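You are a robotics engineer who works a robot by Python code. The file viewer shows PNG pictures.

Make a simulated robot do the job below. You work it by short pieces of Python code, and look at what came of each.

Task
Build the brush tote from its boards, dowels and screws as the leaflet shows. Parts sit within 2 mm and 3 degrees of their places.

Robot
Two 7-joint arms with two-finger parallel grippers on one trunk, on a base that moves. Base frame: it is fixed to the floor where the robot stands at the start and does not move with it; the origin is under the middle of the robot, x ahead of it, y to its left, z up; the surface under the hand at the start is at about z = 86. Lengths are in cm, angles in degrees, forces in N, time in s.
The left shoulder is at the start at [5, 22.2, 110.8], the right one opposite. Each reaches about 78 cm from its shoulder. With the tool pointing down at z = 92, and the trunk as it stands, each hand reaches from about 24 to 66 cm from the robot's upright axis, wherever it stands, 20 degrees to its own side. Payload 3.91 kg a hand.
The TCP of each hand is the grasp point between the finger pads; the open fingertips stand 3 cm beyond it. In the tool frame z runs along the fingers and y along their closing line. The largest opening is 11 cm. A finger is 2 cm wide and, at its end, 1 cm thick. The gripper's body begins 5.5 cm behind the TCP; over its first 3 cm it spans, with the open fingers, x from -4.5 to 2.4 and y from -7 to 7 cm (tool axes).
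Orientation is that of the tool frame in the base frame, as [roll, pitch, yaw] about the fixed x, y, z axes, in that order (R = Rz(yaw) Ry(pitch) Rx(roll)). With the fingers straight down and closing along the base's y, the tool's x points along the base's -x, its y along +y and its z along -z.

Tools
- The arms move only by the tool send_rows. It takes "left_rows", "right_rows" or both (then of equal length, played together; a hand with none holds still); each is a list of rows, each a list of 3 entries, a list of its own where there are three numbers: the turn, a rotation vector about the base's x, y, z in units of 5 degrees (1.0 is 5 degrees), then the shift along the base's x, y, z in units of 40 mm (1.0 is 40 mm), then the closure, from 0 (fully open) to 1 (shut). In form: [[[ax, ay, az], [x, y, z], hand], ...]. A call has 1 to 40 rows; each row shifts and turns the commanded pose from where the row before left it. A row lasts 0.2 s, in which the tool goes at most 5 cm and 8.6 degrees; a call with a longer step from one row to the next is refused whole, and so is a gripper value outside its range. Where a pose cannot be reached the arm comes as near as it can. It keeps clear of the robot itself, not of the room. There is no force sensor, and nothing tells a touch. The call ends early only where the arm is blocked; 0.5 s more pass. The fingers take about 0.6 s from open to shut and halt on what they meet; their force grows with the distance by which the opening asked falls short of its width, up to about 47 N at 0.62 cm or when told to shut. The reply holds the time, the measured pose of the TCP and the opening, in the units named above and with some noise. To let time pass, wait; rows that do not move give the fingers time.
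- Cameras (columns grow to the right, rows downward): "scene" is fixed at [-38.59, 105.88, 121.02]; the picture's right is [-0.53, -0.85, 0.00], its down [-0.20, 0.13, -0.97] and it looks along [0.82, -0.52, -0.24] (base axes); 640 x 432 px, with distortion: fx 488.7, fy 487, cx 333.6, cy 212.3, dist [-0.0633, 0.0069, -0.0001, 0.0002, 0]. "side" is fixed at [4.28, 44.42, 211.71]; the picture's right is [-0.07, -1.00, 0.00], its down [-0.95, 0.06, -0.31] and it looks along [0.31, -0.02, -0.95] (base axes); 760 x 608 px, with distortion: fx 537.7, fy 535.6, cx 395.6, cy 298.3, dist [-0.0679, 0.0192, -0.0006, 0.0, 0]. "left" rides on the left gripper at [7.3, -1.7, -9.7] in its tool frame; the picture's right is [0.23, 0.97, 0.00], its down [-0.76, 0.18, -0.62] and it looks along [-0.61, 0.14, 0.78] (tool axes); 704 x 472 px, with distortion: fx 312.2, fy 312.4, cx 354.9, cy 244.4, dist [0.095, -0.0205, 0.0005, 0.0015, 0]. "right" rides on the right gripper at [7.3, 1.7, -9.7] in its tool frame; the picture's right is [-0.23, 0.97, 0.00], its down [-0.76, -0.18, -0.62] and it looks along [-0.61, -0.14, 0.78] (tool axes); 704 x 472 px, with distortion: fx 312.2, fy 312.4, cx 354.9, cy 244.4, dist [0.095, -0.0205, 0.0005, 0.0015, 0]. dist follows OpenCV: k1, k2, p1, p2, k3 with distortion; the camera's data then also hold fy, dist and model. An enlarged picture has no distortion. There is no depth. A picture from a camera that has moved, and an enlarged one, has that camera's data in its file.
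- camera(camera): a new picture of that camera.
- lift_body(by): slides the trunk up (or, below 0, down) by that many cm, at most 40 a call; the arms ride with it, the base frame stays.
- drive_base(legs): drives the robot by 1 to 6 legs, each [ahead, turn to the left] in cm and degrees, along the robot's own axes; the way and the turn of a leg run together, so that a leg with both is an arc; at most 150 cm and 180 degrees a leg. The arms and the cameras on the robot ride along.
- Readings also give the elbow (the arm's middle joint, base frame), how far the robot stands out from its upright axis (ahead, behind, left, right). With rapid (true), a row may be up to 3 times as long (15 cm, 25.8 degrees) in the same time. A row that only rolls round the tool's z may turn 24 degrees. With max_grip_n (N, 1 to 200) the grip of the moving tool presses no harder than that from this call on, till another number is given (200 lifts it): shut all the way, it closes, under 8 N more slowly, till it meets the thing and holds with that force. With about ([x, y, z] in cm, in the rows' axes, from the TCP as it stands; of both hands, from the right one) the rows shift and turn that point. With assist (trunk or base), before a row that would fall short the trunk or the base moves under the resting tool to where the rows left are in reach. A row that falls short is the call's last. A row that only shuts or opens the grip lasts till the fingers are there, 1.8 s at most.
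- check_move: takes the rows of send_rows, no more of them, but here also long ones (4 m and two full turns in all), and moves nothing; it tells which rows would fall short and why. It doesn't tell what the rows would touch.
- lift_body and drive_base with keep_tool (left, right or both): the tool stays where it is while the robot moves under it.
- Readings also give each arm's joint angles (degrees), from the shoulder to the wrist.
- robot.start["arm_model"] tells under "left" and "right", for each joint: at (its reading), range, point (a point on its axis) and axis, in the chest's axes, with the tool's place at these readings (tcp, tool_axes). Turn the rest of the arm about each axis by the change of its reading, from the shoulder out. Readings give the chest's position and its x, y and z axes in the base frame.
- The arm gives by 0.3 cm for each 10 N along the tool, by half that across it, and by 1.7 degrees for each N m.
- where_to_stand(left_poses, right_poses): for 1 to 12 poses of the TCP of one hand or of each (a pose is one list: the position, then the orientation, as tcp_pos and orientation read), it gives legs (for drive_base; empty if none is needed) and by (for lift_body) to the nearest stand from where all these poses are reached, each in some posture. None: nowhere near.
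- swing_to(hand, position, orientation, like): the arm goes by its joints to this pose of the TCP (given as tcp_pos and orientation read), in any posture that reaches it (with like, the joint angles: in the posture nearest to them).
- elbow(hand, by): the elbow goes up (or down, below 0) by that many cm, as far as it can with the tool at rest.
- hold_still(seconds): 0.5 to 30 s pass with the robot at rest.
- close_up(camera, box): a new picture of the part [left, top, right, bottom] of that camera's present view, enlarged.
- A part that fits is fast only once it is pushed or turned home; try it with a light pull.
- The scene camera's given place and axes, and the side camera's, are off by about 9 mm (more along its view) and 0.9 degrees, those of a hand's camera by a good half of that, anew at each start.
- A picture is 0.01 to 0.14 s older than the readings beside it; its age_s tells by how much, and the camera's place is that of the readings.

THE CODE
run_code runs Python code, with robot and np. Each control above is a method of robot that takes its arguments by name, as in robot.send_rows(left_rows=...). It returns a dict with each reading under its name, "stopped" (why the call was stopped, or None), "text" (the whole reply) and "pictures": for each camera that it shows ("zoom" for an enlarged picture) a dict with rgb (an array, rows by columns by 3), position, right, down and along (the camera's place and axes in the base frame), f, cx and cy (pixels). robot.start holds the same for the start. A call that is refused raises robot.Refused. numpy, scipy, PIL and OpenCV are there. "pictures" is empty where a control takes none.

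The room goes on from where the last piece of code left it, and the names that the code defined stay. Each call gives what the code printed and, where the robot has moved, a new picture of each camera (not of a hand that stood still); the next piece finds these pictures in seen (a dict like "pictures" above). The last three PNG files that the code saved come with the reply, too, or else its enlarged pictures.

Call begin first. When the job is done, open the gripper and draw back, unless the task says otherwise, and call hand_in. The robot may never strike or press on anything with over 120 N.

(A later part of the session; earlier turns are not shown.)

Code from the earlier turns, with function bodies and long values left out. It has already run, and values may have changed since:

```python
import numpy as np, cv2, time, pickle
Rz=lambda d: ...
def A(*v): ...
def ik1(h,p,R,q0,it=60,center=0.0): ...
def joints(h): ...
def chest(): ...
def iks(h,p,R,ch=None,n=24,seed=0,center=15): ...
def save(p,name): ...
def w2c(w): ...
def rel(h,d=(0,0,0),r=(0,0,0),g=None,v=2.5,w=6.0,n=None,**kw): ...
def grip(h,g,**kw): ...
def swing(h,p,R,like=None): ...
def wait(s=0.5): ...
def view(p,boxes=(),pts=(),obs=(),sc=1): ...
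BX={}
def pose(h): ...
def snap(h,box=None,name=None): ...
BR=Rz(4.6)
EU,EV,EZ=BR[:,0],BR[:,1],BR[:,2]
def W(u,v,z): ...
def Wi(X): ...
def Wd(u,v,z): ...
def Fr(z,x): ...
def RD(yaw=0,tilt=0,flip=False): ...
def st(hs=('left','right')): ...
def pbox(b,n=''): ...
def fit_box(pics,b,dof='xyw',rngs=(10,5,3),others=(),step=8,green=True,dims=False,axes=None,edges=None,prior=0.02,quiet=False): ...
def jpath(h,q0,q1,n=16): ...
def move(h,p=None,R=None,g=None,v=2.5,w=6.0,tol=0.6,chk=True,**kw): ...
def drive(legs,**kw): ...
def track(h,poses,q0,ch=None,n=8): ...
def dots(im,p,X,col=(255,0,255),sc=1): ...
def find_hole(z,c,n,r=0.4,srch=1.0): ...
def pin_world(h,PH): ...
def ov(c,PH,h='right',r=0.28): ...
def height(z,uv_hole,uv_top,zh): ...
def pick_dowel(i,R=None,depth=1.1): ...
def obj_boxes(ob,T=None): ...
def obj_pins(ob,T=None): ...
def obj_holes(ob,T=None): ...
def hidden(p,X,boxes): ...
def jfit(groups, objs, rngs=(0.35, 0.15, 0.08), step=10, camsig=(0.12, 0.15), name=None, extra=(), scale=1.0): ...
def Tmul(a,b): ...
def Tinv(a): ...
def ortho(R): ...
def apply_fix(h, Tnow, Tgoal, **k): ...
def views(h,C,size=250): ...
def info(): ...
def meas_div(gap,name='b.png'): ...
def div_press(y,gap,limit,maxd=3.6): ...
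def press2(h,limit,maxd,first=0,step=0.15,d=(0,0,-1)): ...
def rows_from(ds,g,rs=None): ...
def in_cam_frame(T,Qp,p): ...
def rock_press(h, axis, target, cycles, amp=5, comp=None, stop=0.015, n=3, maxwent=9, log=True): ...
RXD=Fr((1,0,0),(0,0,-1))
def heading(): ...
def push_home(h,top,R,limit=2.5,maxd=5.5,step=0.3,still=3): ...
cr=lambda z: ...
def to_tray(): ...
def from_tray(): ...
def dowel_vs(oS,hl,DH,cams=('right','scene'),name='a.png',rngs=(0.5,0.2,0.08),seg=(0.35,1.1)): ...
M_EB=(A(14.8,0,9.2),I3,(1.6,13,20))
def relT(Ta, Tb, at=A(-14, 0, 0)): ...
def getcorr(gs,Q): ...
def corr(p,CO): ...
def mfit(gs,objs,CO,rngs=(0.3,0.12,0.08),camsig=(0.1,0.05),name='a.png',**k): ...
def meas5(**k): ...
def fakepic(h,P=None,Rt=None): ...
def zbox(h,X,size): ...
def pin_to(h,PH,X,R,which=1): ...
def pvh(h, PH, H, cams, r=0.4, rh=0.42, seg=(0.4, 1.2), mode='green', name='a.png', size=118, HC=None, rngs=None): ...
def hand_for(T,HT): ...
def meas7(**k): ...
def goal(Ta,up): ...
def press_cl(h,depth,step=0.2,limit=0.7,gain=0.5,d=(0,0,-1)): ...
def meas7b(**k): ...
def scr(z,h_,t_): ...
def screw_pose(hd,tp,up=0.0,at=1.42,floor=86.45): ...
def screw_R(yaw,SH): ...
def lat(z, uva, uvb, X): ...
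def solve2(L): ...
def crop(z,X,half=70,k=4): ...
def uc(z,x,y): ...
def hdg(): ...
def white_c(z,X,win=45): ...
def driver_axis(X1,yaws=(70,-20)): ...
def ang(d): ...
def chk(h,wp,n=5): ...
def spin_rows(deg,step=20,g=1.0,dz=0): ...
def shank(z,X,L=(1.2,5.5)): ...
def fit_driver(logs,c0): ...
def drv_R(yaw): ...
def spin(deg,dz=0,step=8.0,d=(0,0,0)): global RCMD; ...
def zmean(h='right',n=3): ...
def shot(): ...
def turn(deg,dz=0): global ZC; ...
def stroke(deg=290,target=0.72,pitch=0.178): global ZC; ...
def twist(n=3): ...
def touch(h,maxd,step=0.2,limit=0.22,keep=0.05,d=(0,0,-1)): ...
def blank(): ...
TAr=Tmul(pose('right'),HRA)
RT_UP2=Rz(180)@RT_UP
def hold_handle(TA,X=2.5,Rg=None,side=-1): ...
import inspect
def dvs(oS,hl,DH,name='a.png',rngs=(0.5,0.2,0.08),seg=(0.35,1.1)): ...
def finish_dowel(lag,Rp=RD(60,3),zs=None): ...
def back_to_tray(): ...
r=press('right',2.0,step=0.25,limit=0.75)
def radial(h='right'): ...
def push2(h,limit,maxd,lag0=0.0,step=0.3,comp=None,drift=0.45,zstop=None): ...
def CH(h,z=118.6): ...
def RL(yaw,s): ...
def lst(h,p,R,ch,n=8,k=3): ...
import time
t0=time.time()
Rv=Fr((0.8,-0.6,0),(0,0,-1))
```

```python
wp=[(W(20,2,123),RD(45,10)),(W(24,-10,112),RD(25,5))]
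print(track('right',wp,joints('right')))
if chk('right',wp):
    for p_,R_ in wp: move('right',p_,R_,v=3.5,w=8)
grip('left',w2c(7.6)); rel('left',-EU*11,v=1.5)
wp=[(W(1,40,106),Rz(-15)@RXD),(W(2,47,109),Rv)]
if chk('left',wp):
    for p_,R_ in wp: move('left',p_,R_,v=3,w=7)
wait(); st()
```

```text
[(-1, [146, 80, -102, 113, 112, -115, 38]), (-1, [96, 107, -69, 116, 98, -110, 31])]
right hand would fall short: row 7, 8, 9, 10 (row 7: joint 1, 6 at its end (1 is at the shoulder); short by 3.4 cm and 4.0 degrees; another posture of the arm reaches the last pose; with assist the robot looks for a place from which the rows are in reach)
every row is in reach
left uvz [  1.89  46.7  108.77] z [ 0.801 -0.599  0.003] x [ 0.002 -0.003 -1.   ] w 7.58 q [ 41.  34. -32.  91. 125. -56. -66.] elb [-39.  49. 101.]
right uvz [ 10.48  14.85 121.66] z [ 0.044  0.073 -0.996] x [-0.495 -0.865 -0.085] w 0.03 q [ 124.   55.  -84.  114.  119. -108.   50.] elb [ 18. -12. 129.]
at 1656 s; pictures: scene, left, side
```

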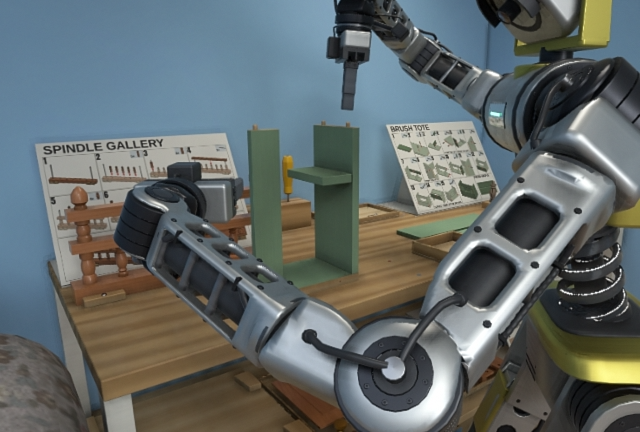

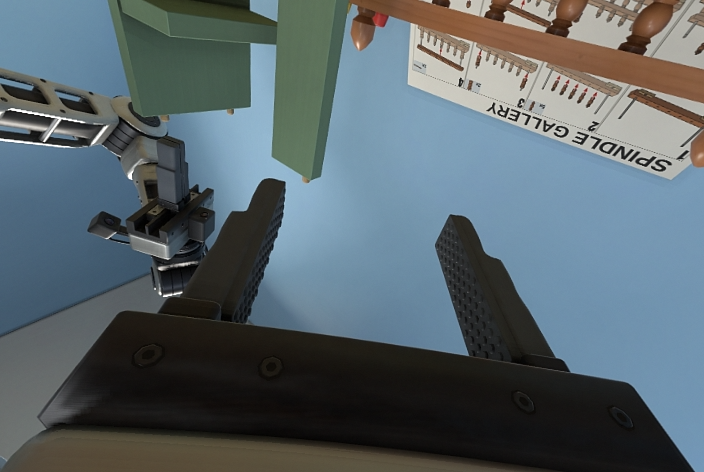

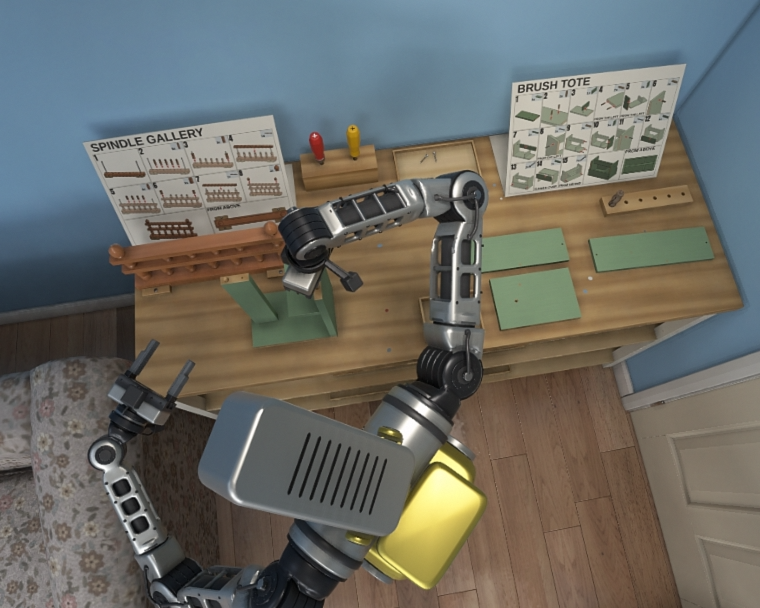

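```python
wp=[(W(29,10,123),RD(55,15)),(W(31,-6,108),RD(30,10))]
print(track('right',wp,joints('right')))
assert chk('right',wp)
for p_,R_ in wp: move('right',p_,R_,v=3.5,w=8)
r=drive([[0,-5-hdg()]],keep_tool='left'); print(r['stopped'],hdg()); st()
```

```text
[(8, [132, 67, -101, 91, 103, -103, 16]), (12, [115, 98, -97, 106, 88, -99, 23])]
every row is in reach
robot [-28.6   5.9 118.7] -4.699999999999999 None
Traceback (most recent call last):
  File "code227", line 5, in <module>
    r=drive([[0,-5-hdg()]],keep_tool='left'); print(r['stopped'],hdg()); st()
                                                    ~^^^^^^^^^^^
TypeError: 'NoneType' object is not subscriptable
at 1668 s; pictures: scene, right, left, side
```

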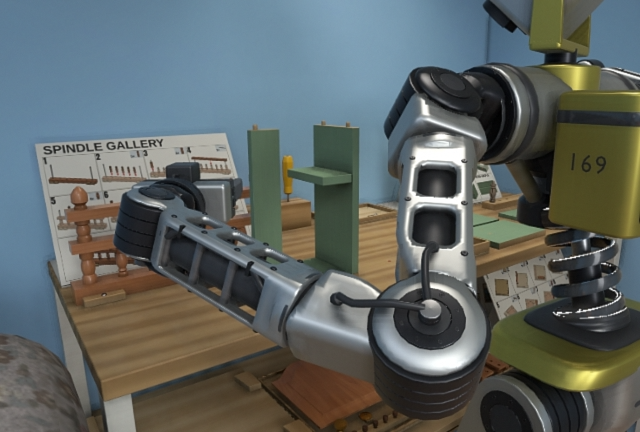

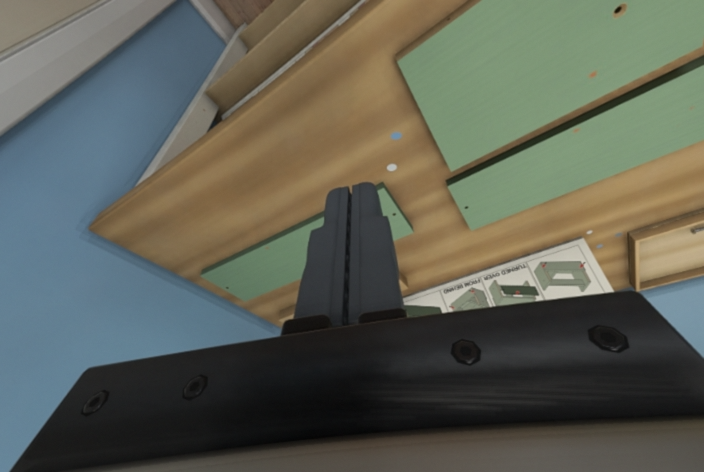

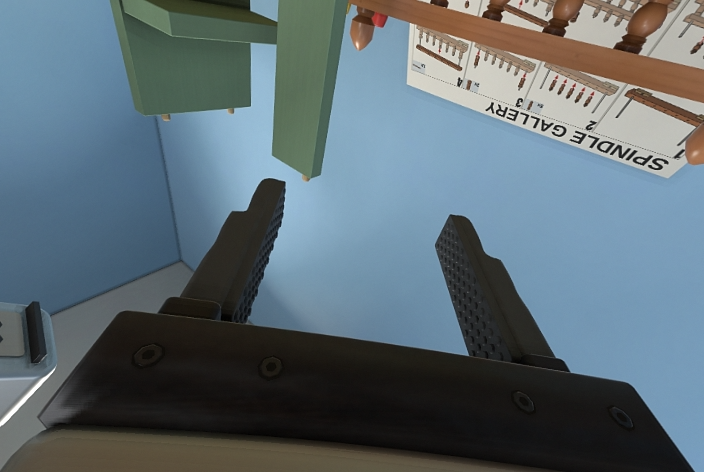

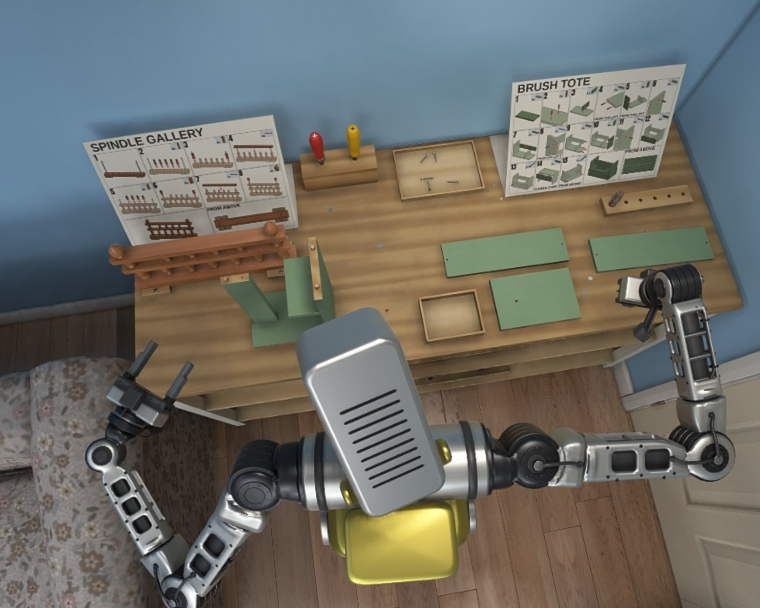

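```python
st()
wp=[(W(12,-36,104),RD(0,0)),(W(13,-34.3,96),RD(0,0))]
print(track('right',wp,joints('right')))
assert chk('right',wp)
for p_,R_ in wp: move('right',p_,R_,g=w2c(8),v=3.5,w=8)
wait(); p=snap('right'); b,_=fit_box([p],BX['endB']); pbox(b); save(view(p,[b,BX['slat1']]),'a.png'); print(list(BX)); pbox(BX['slat1'])
```

```text
left uvz [  1.69  46.88 108.88] z [ 0.802 -0.597  0.001] x [ 0.001  0.001 -1.   ] w 7.58 q [-51.  31.  66. 119. 142. -60. -73.] elb [-39.  46. 103.]
right uvz [  0.72 -47.27 107.98] z [ 0.163 -0.058 -0.985] x [-0.926  0.335 -0.173] w 0.03 q [109.  98. -91. 106.  88. -98.  23.] elb [-30. -46. 118.]
[(17, [100, 69, -94, 95, 94, -94, 22]), (22, [90, 66, -97, 95, 89, -83, 24])]
every row is in reach
  fit n=77 med 0.46 px, inl 0.88
 c [  9.84 -34.27  86.93] X [-0.01 -1.    0.  ] Y [ 1.   -0.01  0.  ] Z [0. 0. 1.] [20.  13.   1.6]
['base', 'handle', 'endB', 'div', 'slat2', 'slat1', 'endA']
 c [ 23.21 -29.85  86.71] X [-0.01 -1.    0.  ] Y [ 1.   -0.01  0.  ] Z [0. 0. 1.] [31.25  9.06  1.01]
at 1671 s; pictures: scene, right, left, side, a.png
```

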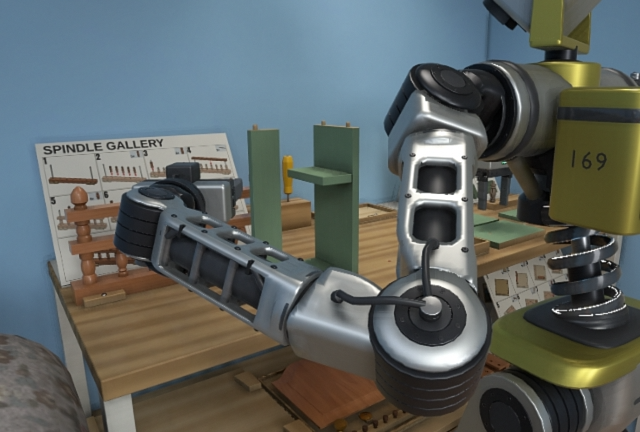

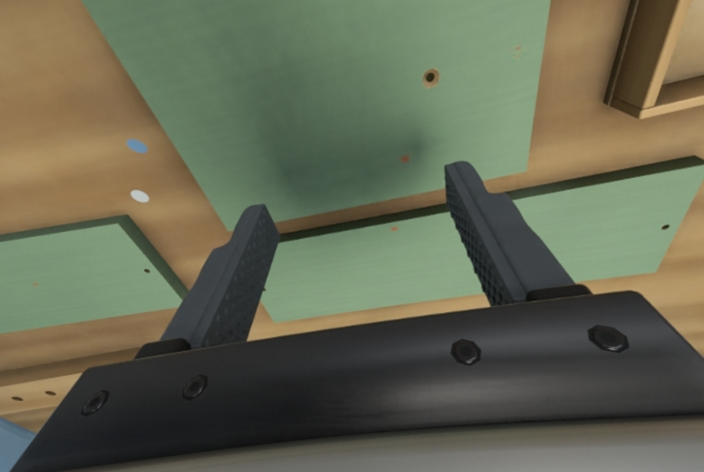

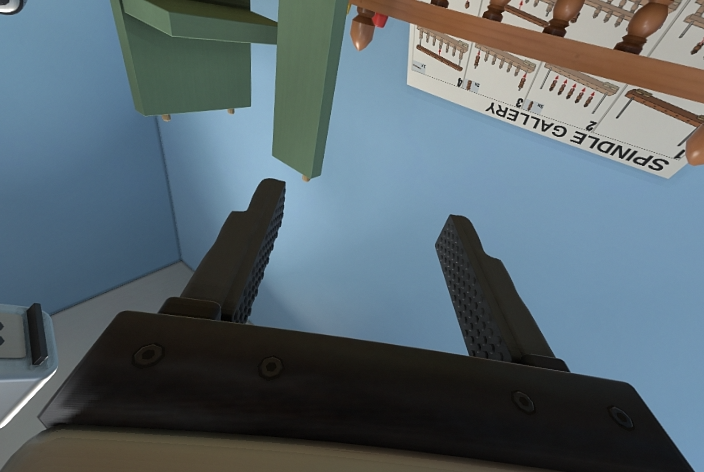

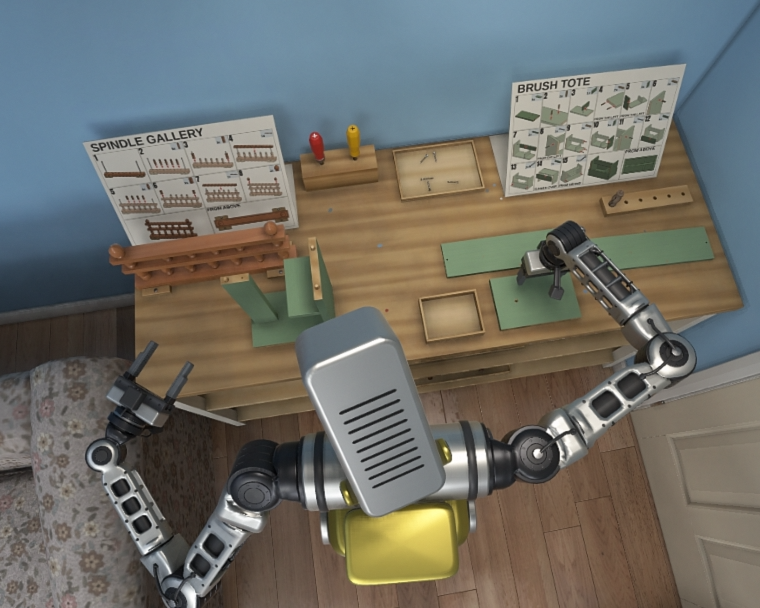

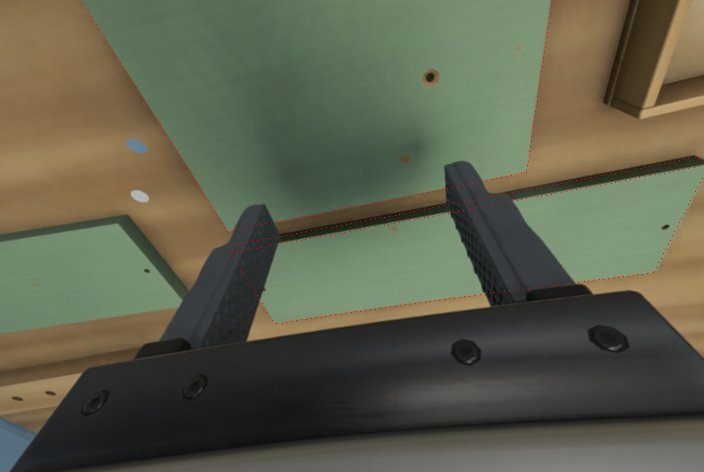

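```python
BX['endB']=b
move('right',W(12.5,-34.3,91.4),RD(0,0),v=1.5); wait()
touch('right',1.6,limit=0.3,keep=0.38)
rel('right',-EU*2,v=0.6); wait()
p=snap('right'); b2,_=fit_box([p],[b[0]-EU*2,b[1],b[2]]); pbox(b2); save(view(p,[b2]),'a.png'); st('right')
```

```text
touch: sent 1.40 lag 0.43
  fit n=56 med 0.61 px, inl 0.61
 c [  8.28 -34.12  86.93] X [ 0.001 -1.     0.   ] Y [1.    0.001 0.   ] Z [0. 0. 1.] [20.  13.   1.6]
right uvz [ 10.82 -34.23  90.46] z [ 0.005  0.003 -1.   ] x [-1.     0.003 -0.005] w 8.0 q [ 84.  69. -99.  98.  85. -76.  26.] elb [-15. -45. 117.]
at 1679 s; pictures: scene, right, left, side, a.png
```

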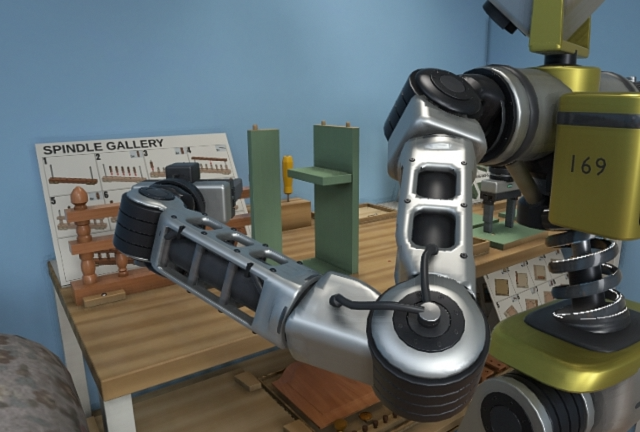

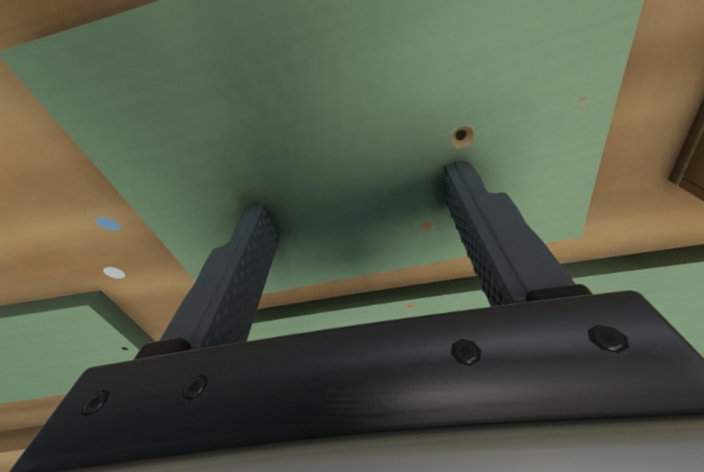

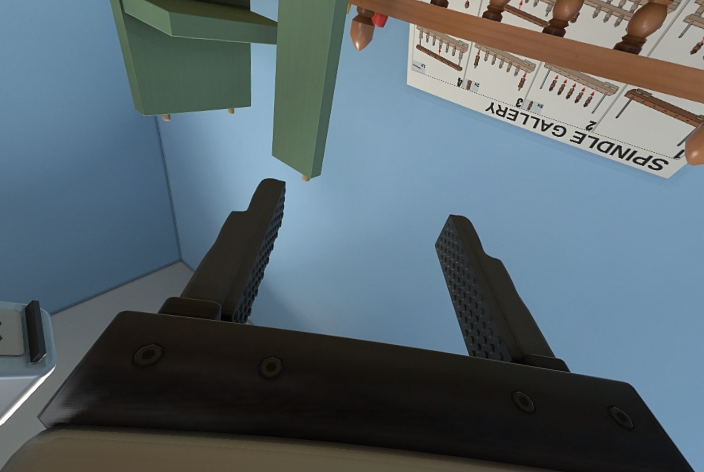

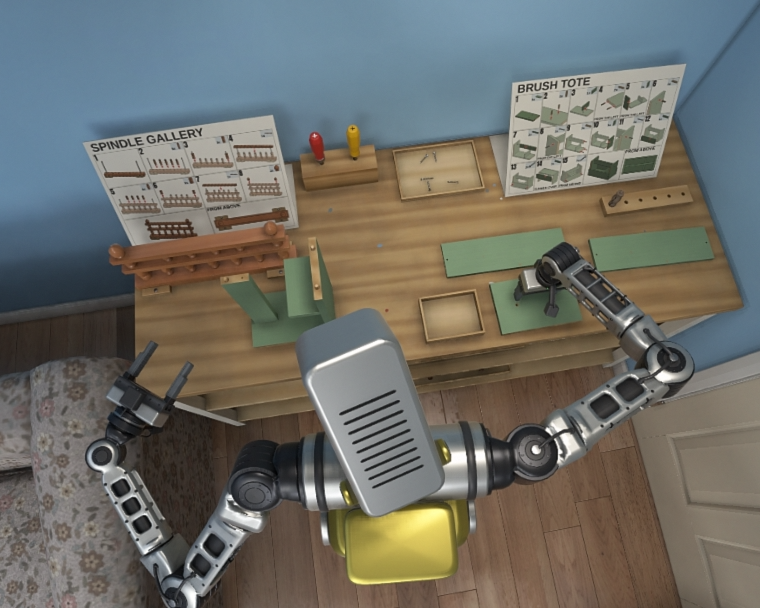

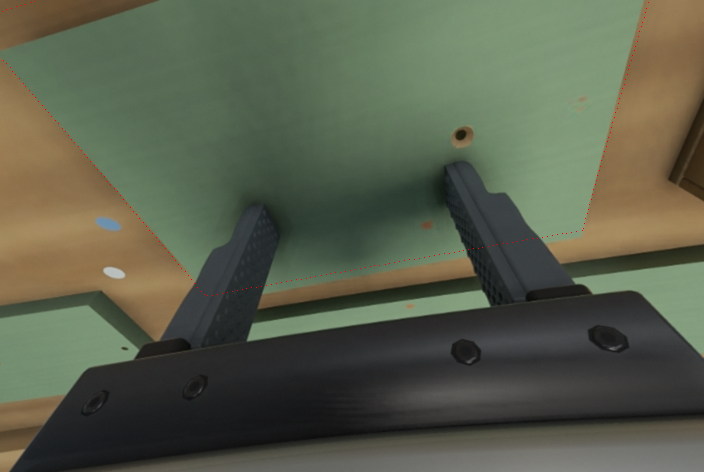

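```python
rel('right',-EU*6.15,v=0.8); wait(); st('right'); zb=zmean('right')[2]-3-0.8
rel('right',(0,0,0.5),v=0.5); rel('right',(0,0,2),v=1.5); move('right',W(8,-34.3,103),RD(0,-20),v=3); wait()
p=snap('right'); b,_=fit_box([p],[W(2.1,-34.2,zb),Rz(4.6-90),b[2]]); pbox(b); BX['endB']=b
im=view(p,[b]); dots(im,p,np.array([W(0,v_,zb-0.8) for v_ in np.arange(-60,-10,0.5)]),(255,255,0)); save(im,'a.png'); print(zb)
```

```text
right uvz [  4.64 -34.26  90.45] z [ 0.005  0.004 -1.   ] x [-1.     0.003 -0.005] w 8.0 q [ 82.  80. -99. 112.  82. -75.  29.] elb [-21. -46. 117.]
  fit n=81 med 0.71 px, inl 0.52
 c [  3.09 -34.07  86.65] X [ 0.045 -0.999  0.   ] Y [0.999 0.045 0.   ] Z [0. 0. 1.] [20.  13.   1.6]
86.65390671947337
at 1685 s; pictures: scene, right, left, side, a.png
```

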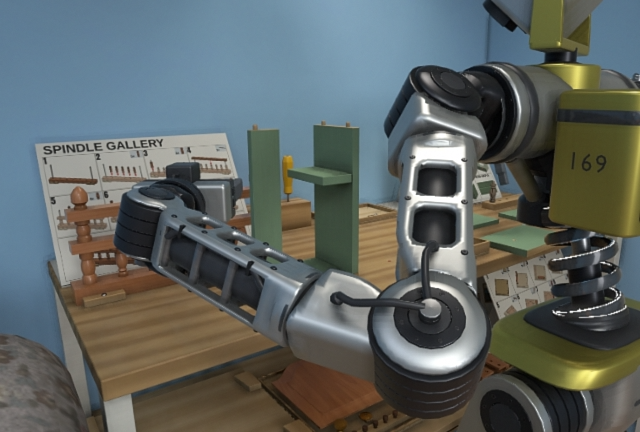

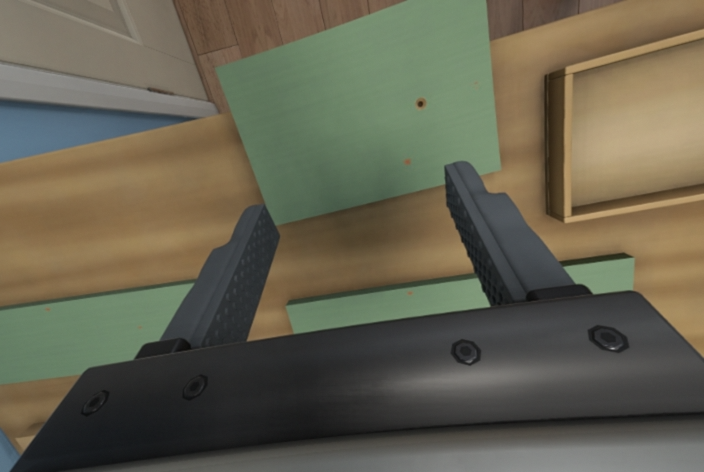

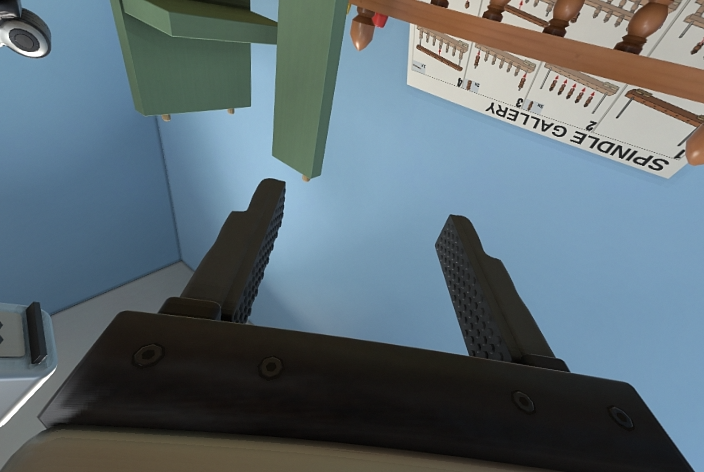

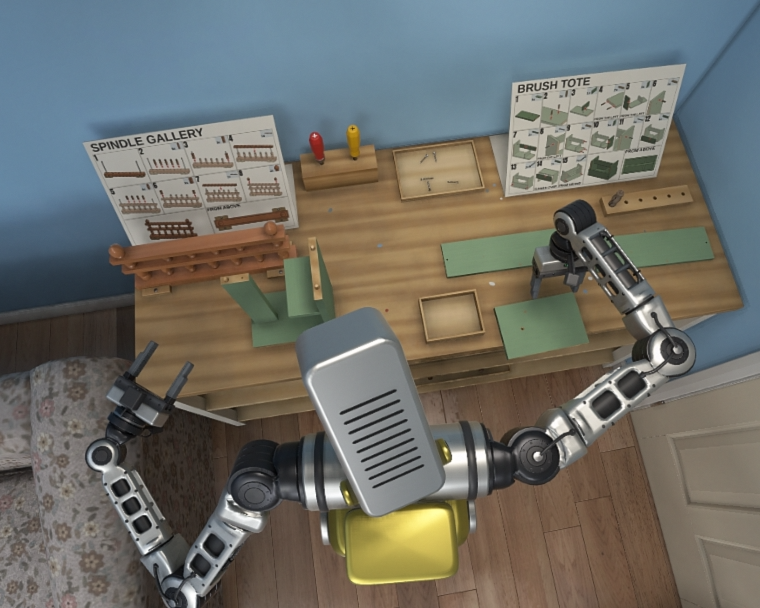

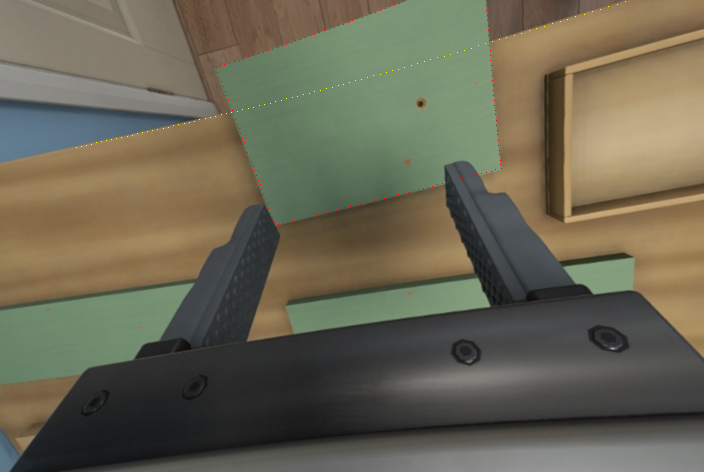

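```python
move('right',W(11.8,-34.2,94),RD(0,0),v=3); move('right',W(11.8,-34.2,89.4),RD(0,0),v=1.5)
move('right',W(9.5,-34.2,89.4),RD(0,0),v=0.7); wait(); st('right')
move('right',W(10.5,-34.2,92),v=1.5); move('right',W(7,-34.3,103),RD(0,-20),v=3); wait()
p=snap('right'); b,_=fit_box([p],[W(2.1,-34.2,zb+0.1),Rz(4.6-90),b[2]]); pbox(b); BX['endB']=b
im=view(p,[b]); dots(im,p,np.array([W(0,v_,zb-0.7) for v_ in np.arange(-60,-10,0.5)]),(255,255,0)); save(im,'a.png')
```

```text
right uvz [  9.56 -34.15  89.5 ] z [-0.002  0.006 -1.   ] x [-1.     0.001  0.002] w 8.01 q [ 79.  70. -96. 100.  84. -75.  26.] elb [-16. -45. 117.]
  fit n=82 med 0.75 px, inl 0.52
 c [  2.02 -33.87  86.75] X [ 0.002 -1.     0.   ] Y [1.    0.002 0.   ] Z [0. 0. 1.] [20.  13.   1.6]
at 1693 s; pictures: scene, right, side, a.png
```

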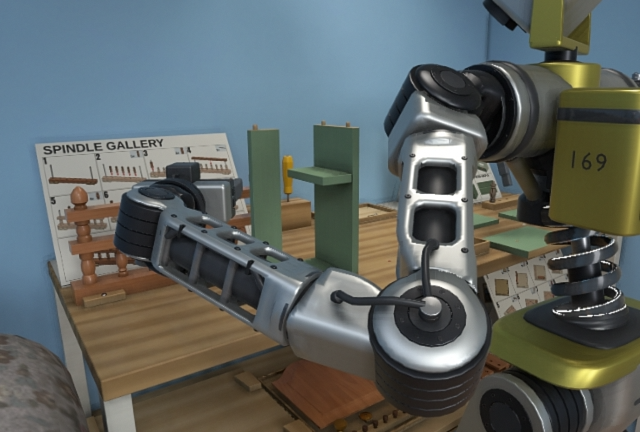

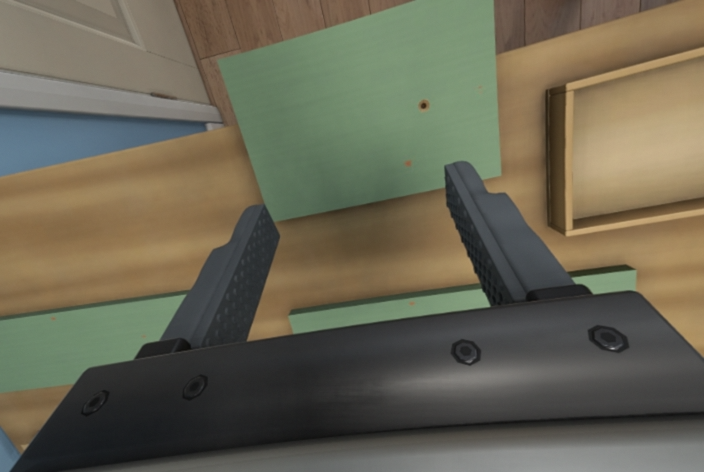

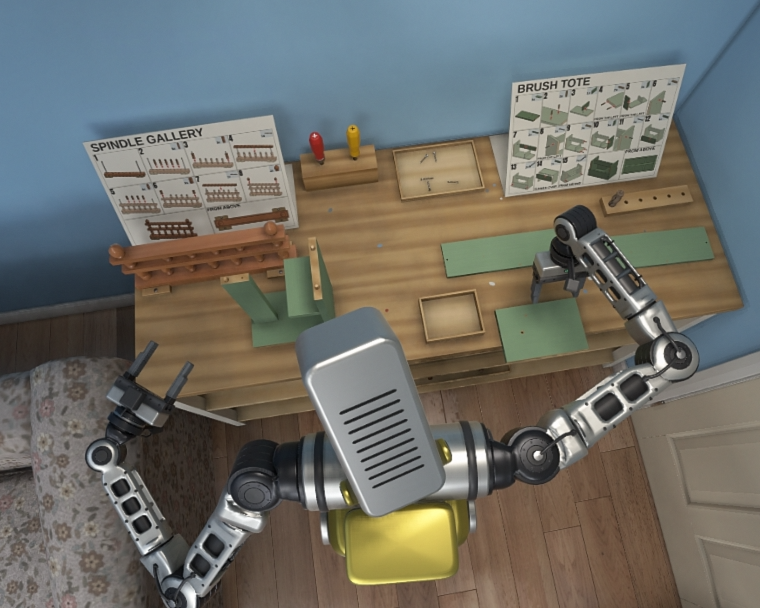

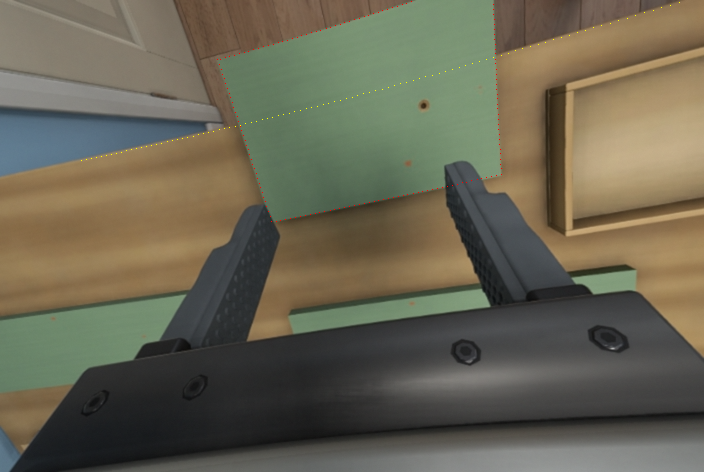

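```python
RB=RL(45,-1); PGB=W(-3.5,-37.1,86.85)
move('right',W(2,-42,110),RD(10,10),v=3.5,w=8); st('right')
P1=W(-8,-42,104)
print(lst('right',P1,RB,chest(),n=12,k=5))
c_,Rc_=chest(); q1,ok=ik1('right',Rc_.T@(P1-c_),Rc_.T@RB,A(-30,45,35,95,-45,80,-5)); print(q1.round(0),ok)
print(jpath('right',joints('right'),q1))
print(track('right',[(PGB-RB[:,2]*7,RB),(PGB,RB),(PGB+A(0,0,12),RB)],q1))
```

```text
right uvz [  2.06 -42.27 109.99] z [ 0.166  0.035 -0.986] x [-0.969 -0.178 -0.169] w 8.01 q [100.  94. -80. 109.  96. -99.   1.] elb [-28. -46. 119.]
[(31, [57, 116, -106, 97, 23, 81, -48], [-37, -43, 125]), (24, [88, 122, -119, 97, 5, 77, -31], [-42, -41, 118]), (23, [-36, 34, 62, 97, -41, 92, 12], [-40, -34, 99]), (10, [-18, 27, 68, 97, 125, -105, -156], [-34, -31, 94]), (9, [152, 60, 116, 97, 55, 105, -77], [-21, -44, 130])]
[-45.  39.  59.  97. -33.  86.   5.] True
(11.0, 'boards', 14)
[(20, [-31, 36, 37, 69, -42, 95, -21]), (22, [-31, 35, 30, 80, -42, 82, -19]), (28, [-38, 35, 46, 101, -41, 78, 1])]
at 1694 s; pictures: scene, right, side
```

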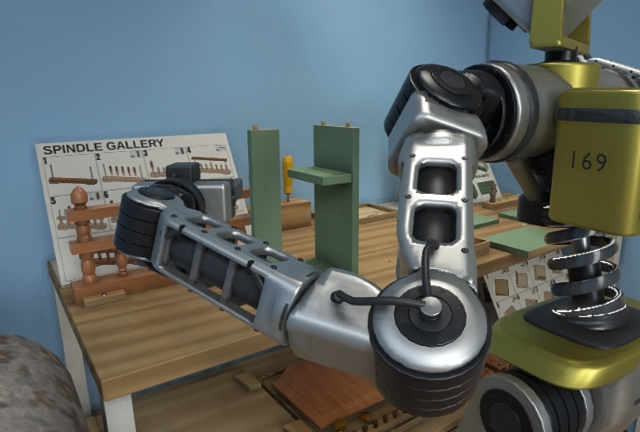

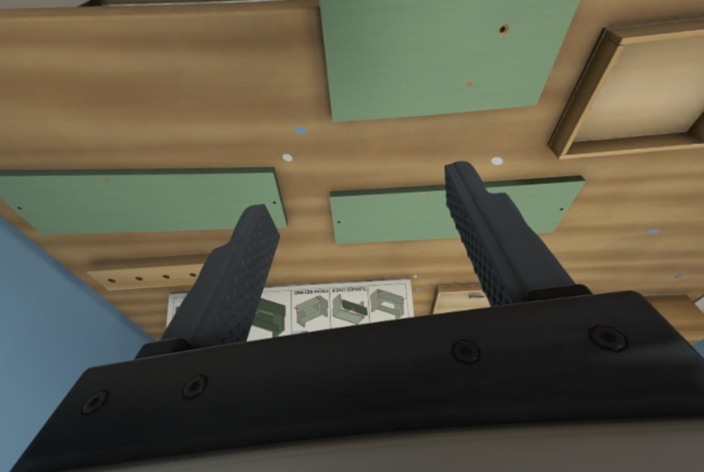

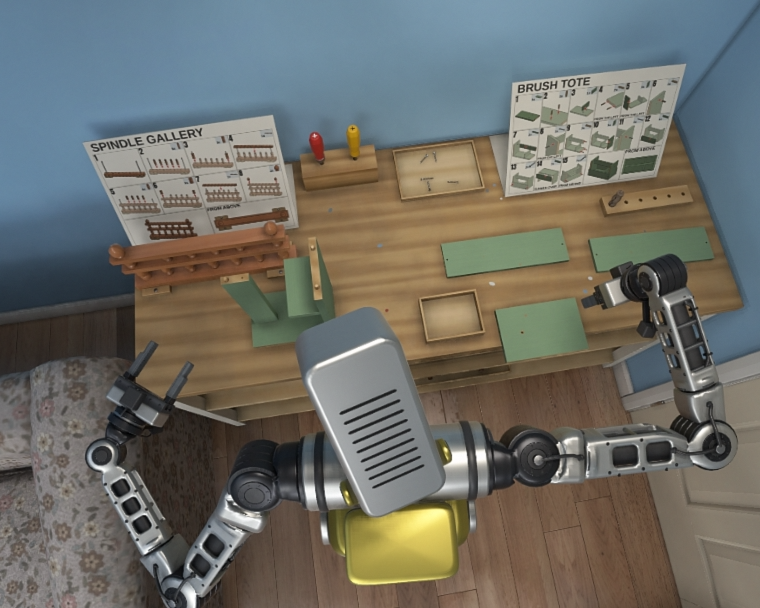

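```python
try:
    swing('right',P1,RB,like=[float(x) for x in q1])
except Exception as e: print('refused',e)
st('right')
if np.linalg.norm(pose('right')[0]-P1)<1:
    move('right',PGB-RB[:,2]*8+A(0,0,6),RB,g=w2c(4.5),v=3); move('right',PGB-RB[:,2]*8,RB,v=2); wait(); st('right')
    p=snap('right'); save(view(p,[BX['endB']]),'a.png')
```

```text
right uvz [ -8.01 -42.04 103.87] z [0.706 0.709 0.001] x [ 0.709 -0.706 -0.001] w 8.01 q [-46.  39.  59.  97. -32.  86.   4.] elb [-42. -35. 103.]
right uvz [ -9.24 -42.85  86.86] z [0.711 0.704 0.002] x [ 0.704 -0.711 -0.004] w 4.5 q [-32.  37.  38.  67. -42.  96. -21.] elb [-38. -35.  99.]
at 1704 s; pictures: scene, right, side, a.png
```

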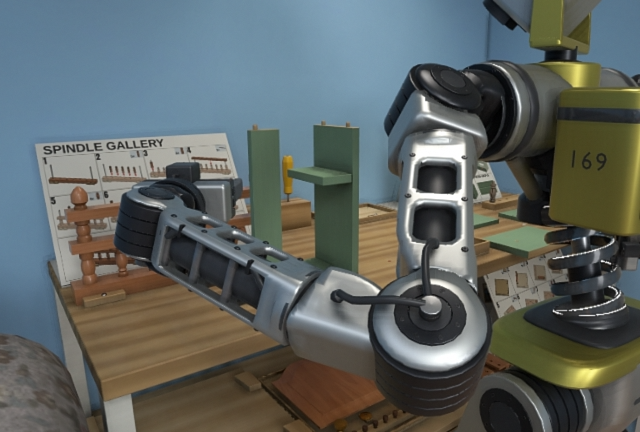

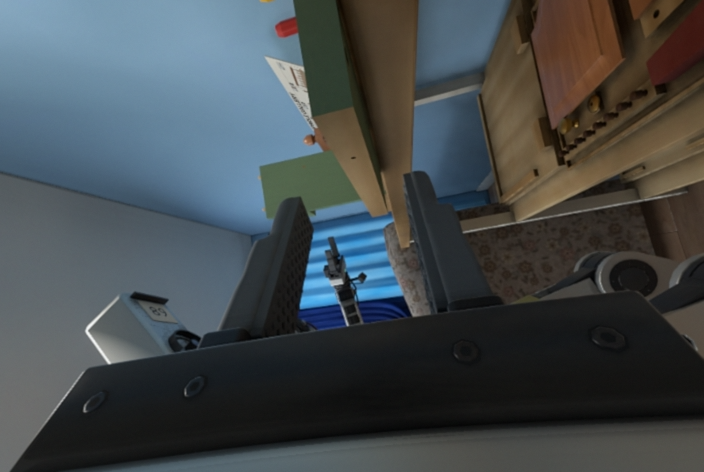

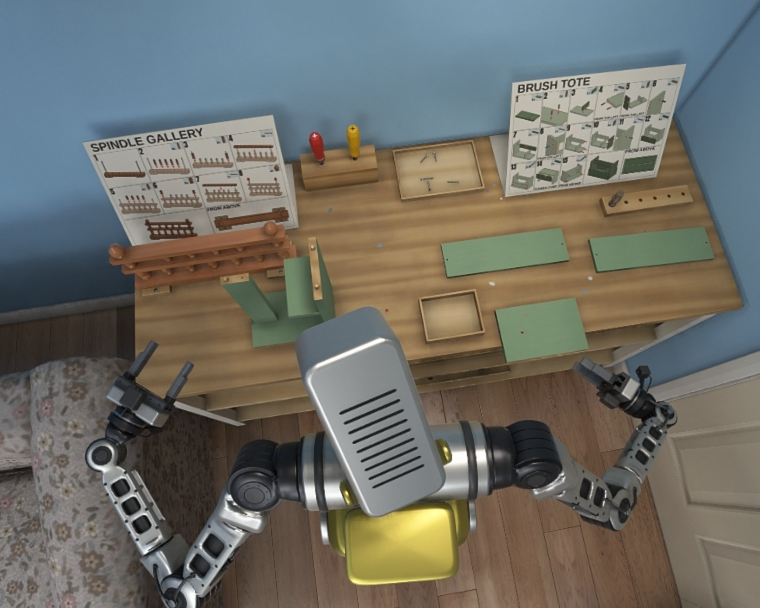

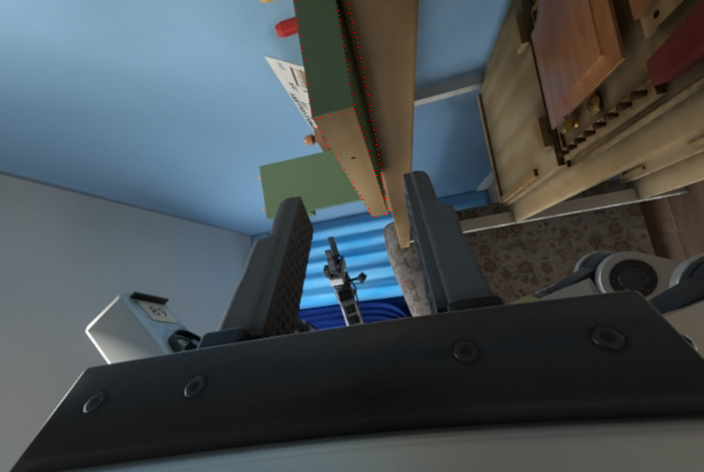

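```python
move('right',PGB-RB[:,2]*3,RB,v=1.5); move('right',PGB,RB,v=1.0); wait(); st('right')
p=snap('right'); b,_=fit_box([p],BX['endB'],dof='xyzw',rngs=(6,3)); pbox(b); save(view(p,[b]),'a.png')
dz=b[0][2]-pose('right')[0][2]; print('dz',dz)
if abs(dz)<0.5:
    rel('right',(0,0,dz),n=1); grip('right',w2c(2.3)); print(grip('right',1.0,max_grip_n=200)); wait()
    rel('right',(0,0,1.0),v=0.6); rel('right',(0,0,7),v=2); wait(); st('right')
```

```text
right uvz [ -3.73 -37.15  86.76] z [ 0.705  0.709 -0.005] x [ 0.709 -0.705  0.008] w 4.5 q [-29.  32.  33.  80. -46.  85. -17.] elb [-37. -32.  97.]
  fit n=66 med 0.09 px, inl 0.86
 c [  1.92 -34.01  86.76] X [ 0.004 -1.     0.   ] Y [1.    0.004 0.   ] Z [0. 0. 1.] [20.  13.   1.6]
dz -0.05873088632624501
1.57
right uvz [ -3.61 -37.09  94.67] z [ 0.705  0.709 -0.005] x [ 0.709 -0.705  0.004] w 1.57 q [-36.  34.  41.  95. -42.  80.  -6.] elb [-40. -33.  99.]
at 1713 s; pictures: scene, right, side, a.png
```

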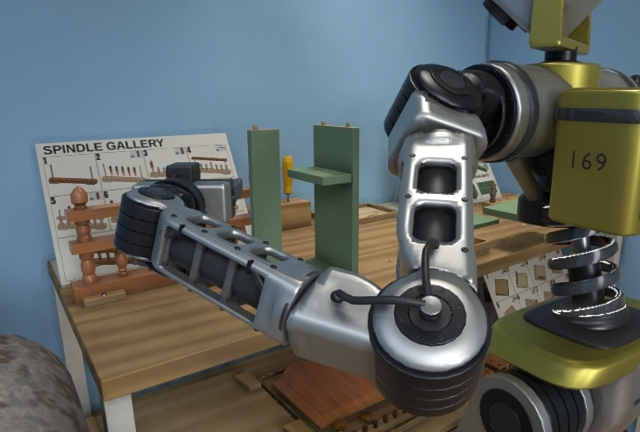

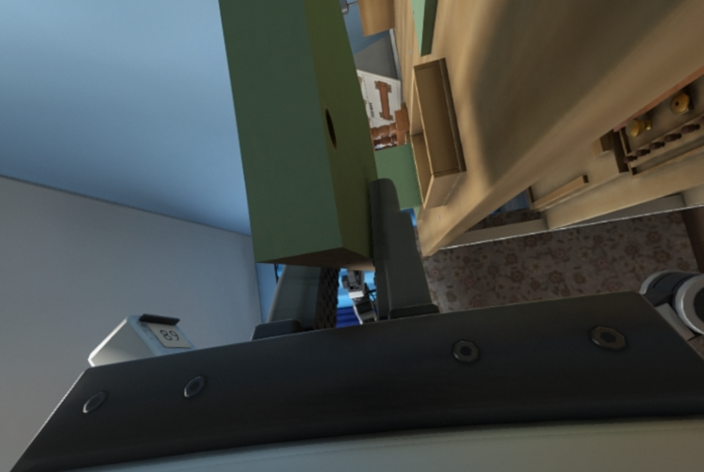

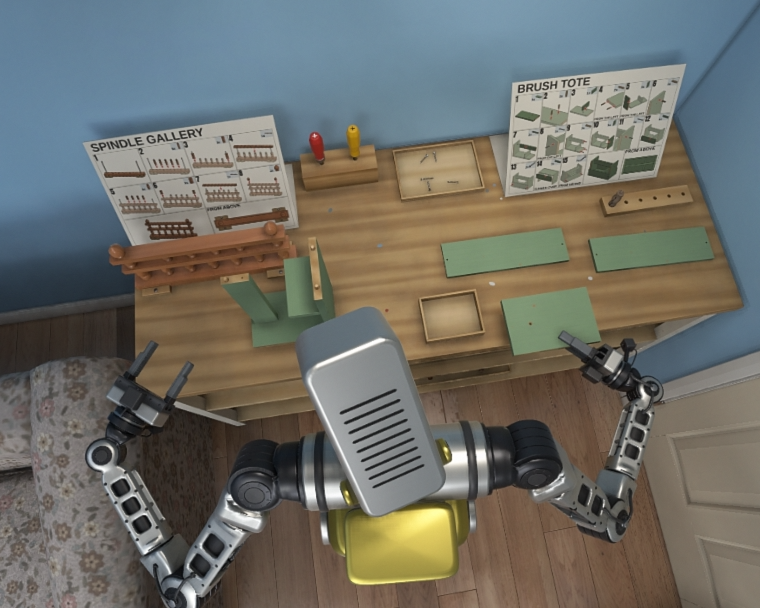

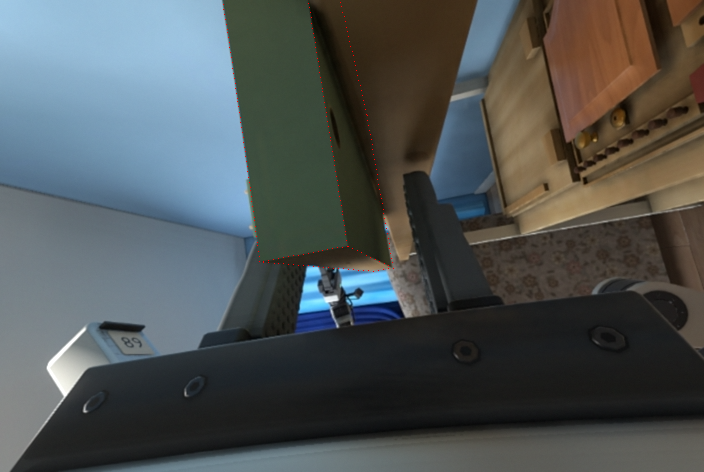

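```python
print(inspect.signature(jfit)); print(BR.T@RT_UP2, M_EB)
Pn,Rn=pose('right')
cB=b[0]+(Pn-(PGB+Wd(-0.11,0,-0.1)))*A(0,0,1); cB[2]=Pn[2]
TB=(cB-RT_UP2@A(14.8,0,9.2),RT_UP2.copy())
HOLES_B=[(A(14,y_,z_),A(-1,0,0),0.42,'green') for y_,z_ in ((4,0),(-4,0),(0,17))]
oB=dict(T=TB,boxes=[M_EB],holes=HOLES_B,sig=A(.3,.3,.3,2,2,2))
p=snap('right'); Ts,Q=jfit([[p]],[oB],rngs=(0.4,0.2,0.08),camsig=(0.01,0.01),name='a.png'); relT(TB,Ts[0],at=A(14.8,0,9.2))
HB=Tmul(Tinv(pose('right')),Ts[0]); print(HB)
TAr=(W(14.7,15.15,101.35),TAr[1])
Pg,Rg=hand_for(TAr,HB); print(Wi(Pg),BR.T@Rg)
wp=[(W(-3.4,-37.5,100),RB),(W(20,-28,110),RL(15,-1)),(W(26,-4,124),RL(20,-1)),(Pg+A(0,0,9),Rg),(Pg+A(0,0,2),Rg)]
print(track('right',wp,joints('right'))); chk('right',wp,n=6)
```

```text
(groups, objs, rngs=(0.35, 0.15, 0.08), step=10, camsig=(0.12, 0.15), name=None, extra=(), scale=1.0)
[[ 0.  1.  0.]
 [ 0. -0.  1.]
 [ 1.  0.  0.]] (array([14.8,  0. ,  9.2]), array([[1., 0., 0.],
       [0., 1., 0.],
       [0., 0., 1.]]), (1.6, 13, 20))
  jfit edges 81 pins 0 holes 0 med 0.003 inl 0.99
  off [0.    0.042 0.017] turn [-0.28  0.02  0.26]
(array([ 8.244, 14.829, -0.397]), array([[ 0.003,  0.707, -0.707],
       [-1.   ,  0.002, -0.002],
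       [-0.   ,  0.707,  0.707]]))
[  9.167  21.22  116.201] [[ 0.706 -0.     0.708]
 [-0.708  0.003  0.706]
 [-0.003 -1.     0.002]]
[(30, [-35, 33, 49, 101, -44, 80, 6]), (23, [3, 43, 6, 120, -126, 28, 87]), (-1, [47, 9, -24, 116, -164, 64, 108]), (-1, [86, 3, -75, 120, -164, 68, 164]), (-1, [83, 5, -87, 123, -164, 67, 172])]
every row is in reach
at 1713 s; pictures: scene, side, a.png
```

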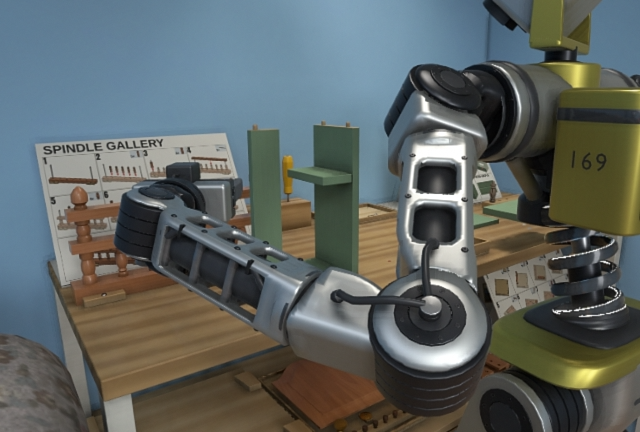

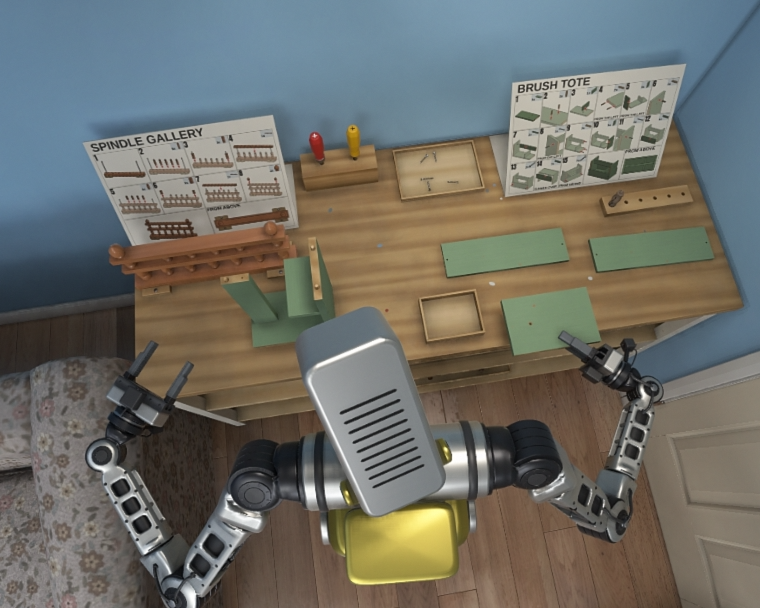

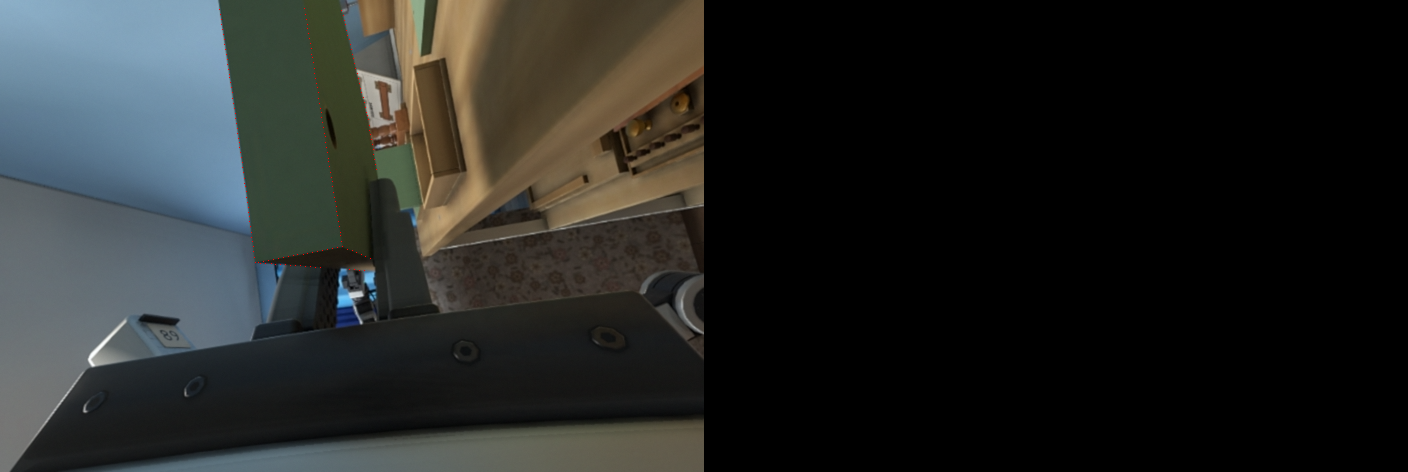

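```python
for p_,R_ in wp[:4]:
    move('right',p_,R_,v=3,w=7); st('right')
wait()
```

```text
right uvz [ -3.32 -37.5  100.02] z [ 0.707  0.708 -0.   ] x [ 0.708 -0.707 -0.003] w 1.57 q [-39.  37.  47. 101. -40.  77.   2.] elb [-40. -34. 100.]
right uvz [ 19.96 -28.05 109.82] z [ 0.966  0.26  -0.004] x [ 0.26  -0.966  0.   ] w 1.57 q [ 19.  79. -32. 120. -34. -16.  19.] elb [-24. -46. 114.]
right uvz [ 26.03  -4.   124.09] z [0.941 0.339 0.004] x [ 0.339 -0.941  0.004] w 1.57 q [ 74.  36. -60. 116.  14. -54. -29.] elb [ -3. -35. 113.]
right uvz [  9.25  21.04 125.32] z [ 0.709  0.706 -0.003] x [ 0.706 -0.709 -0.003] w 1.57 q [ 80.   1. -70. 120.  10. -69. -24.] elb [  4. -18. 114.]
at 1724 s; pictures: scene, right, left, side
```

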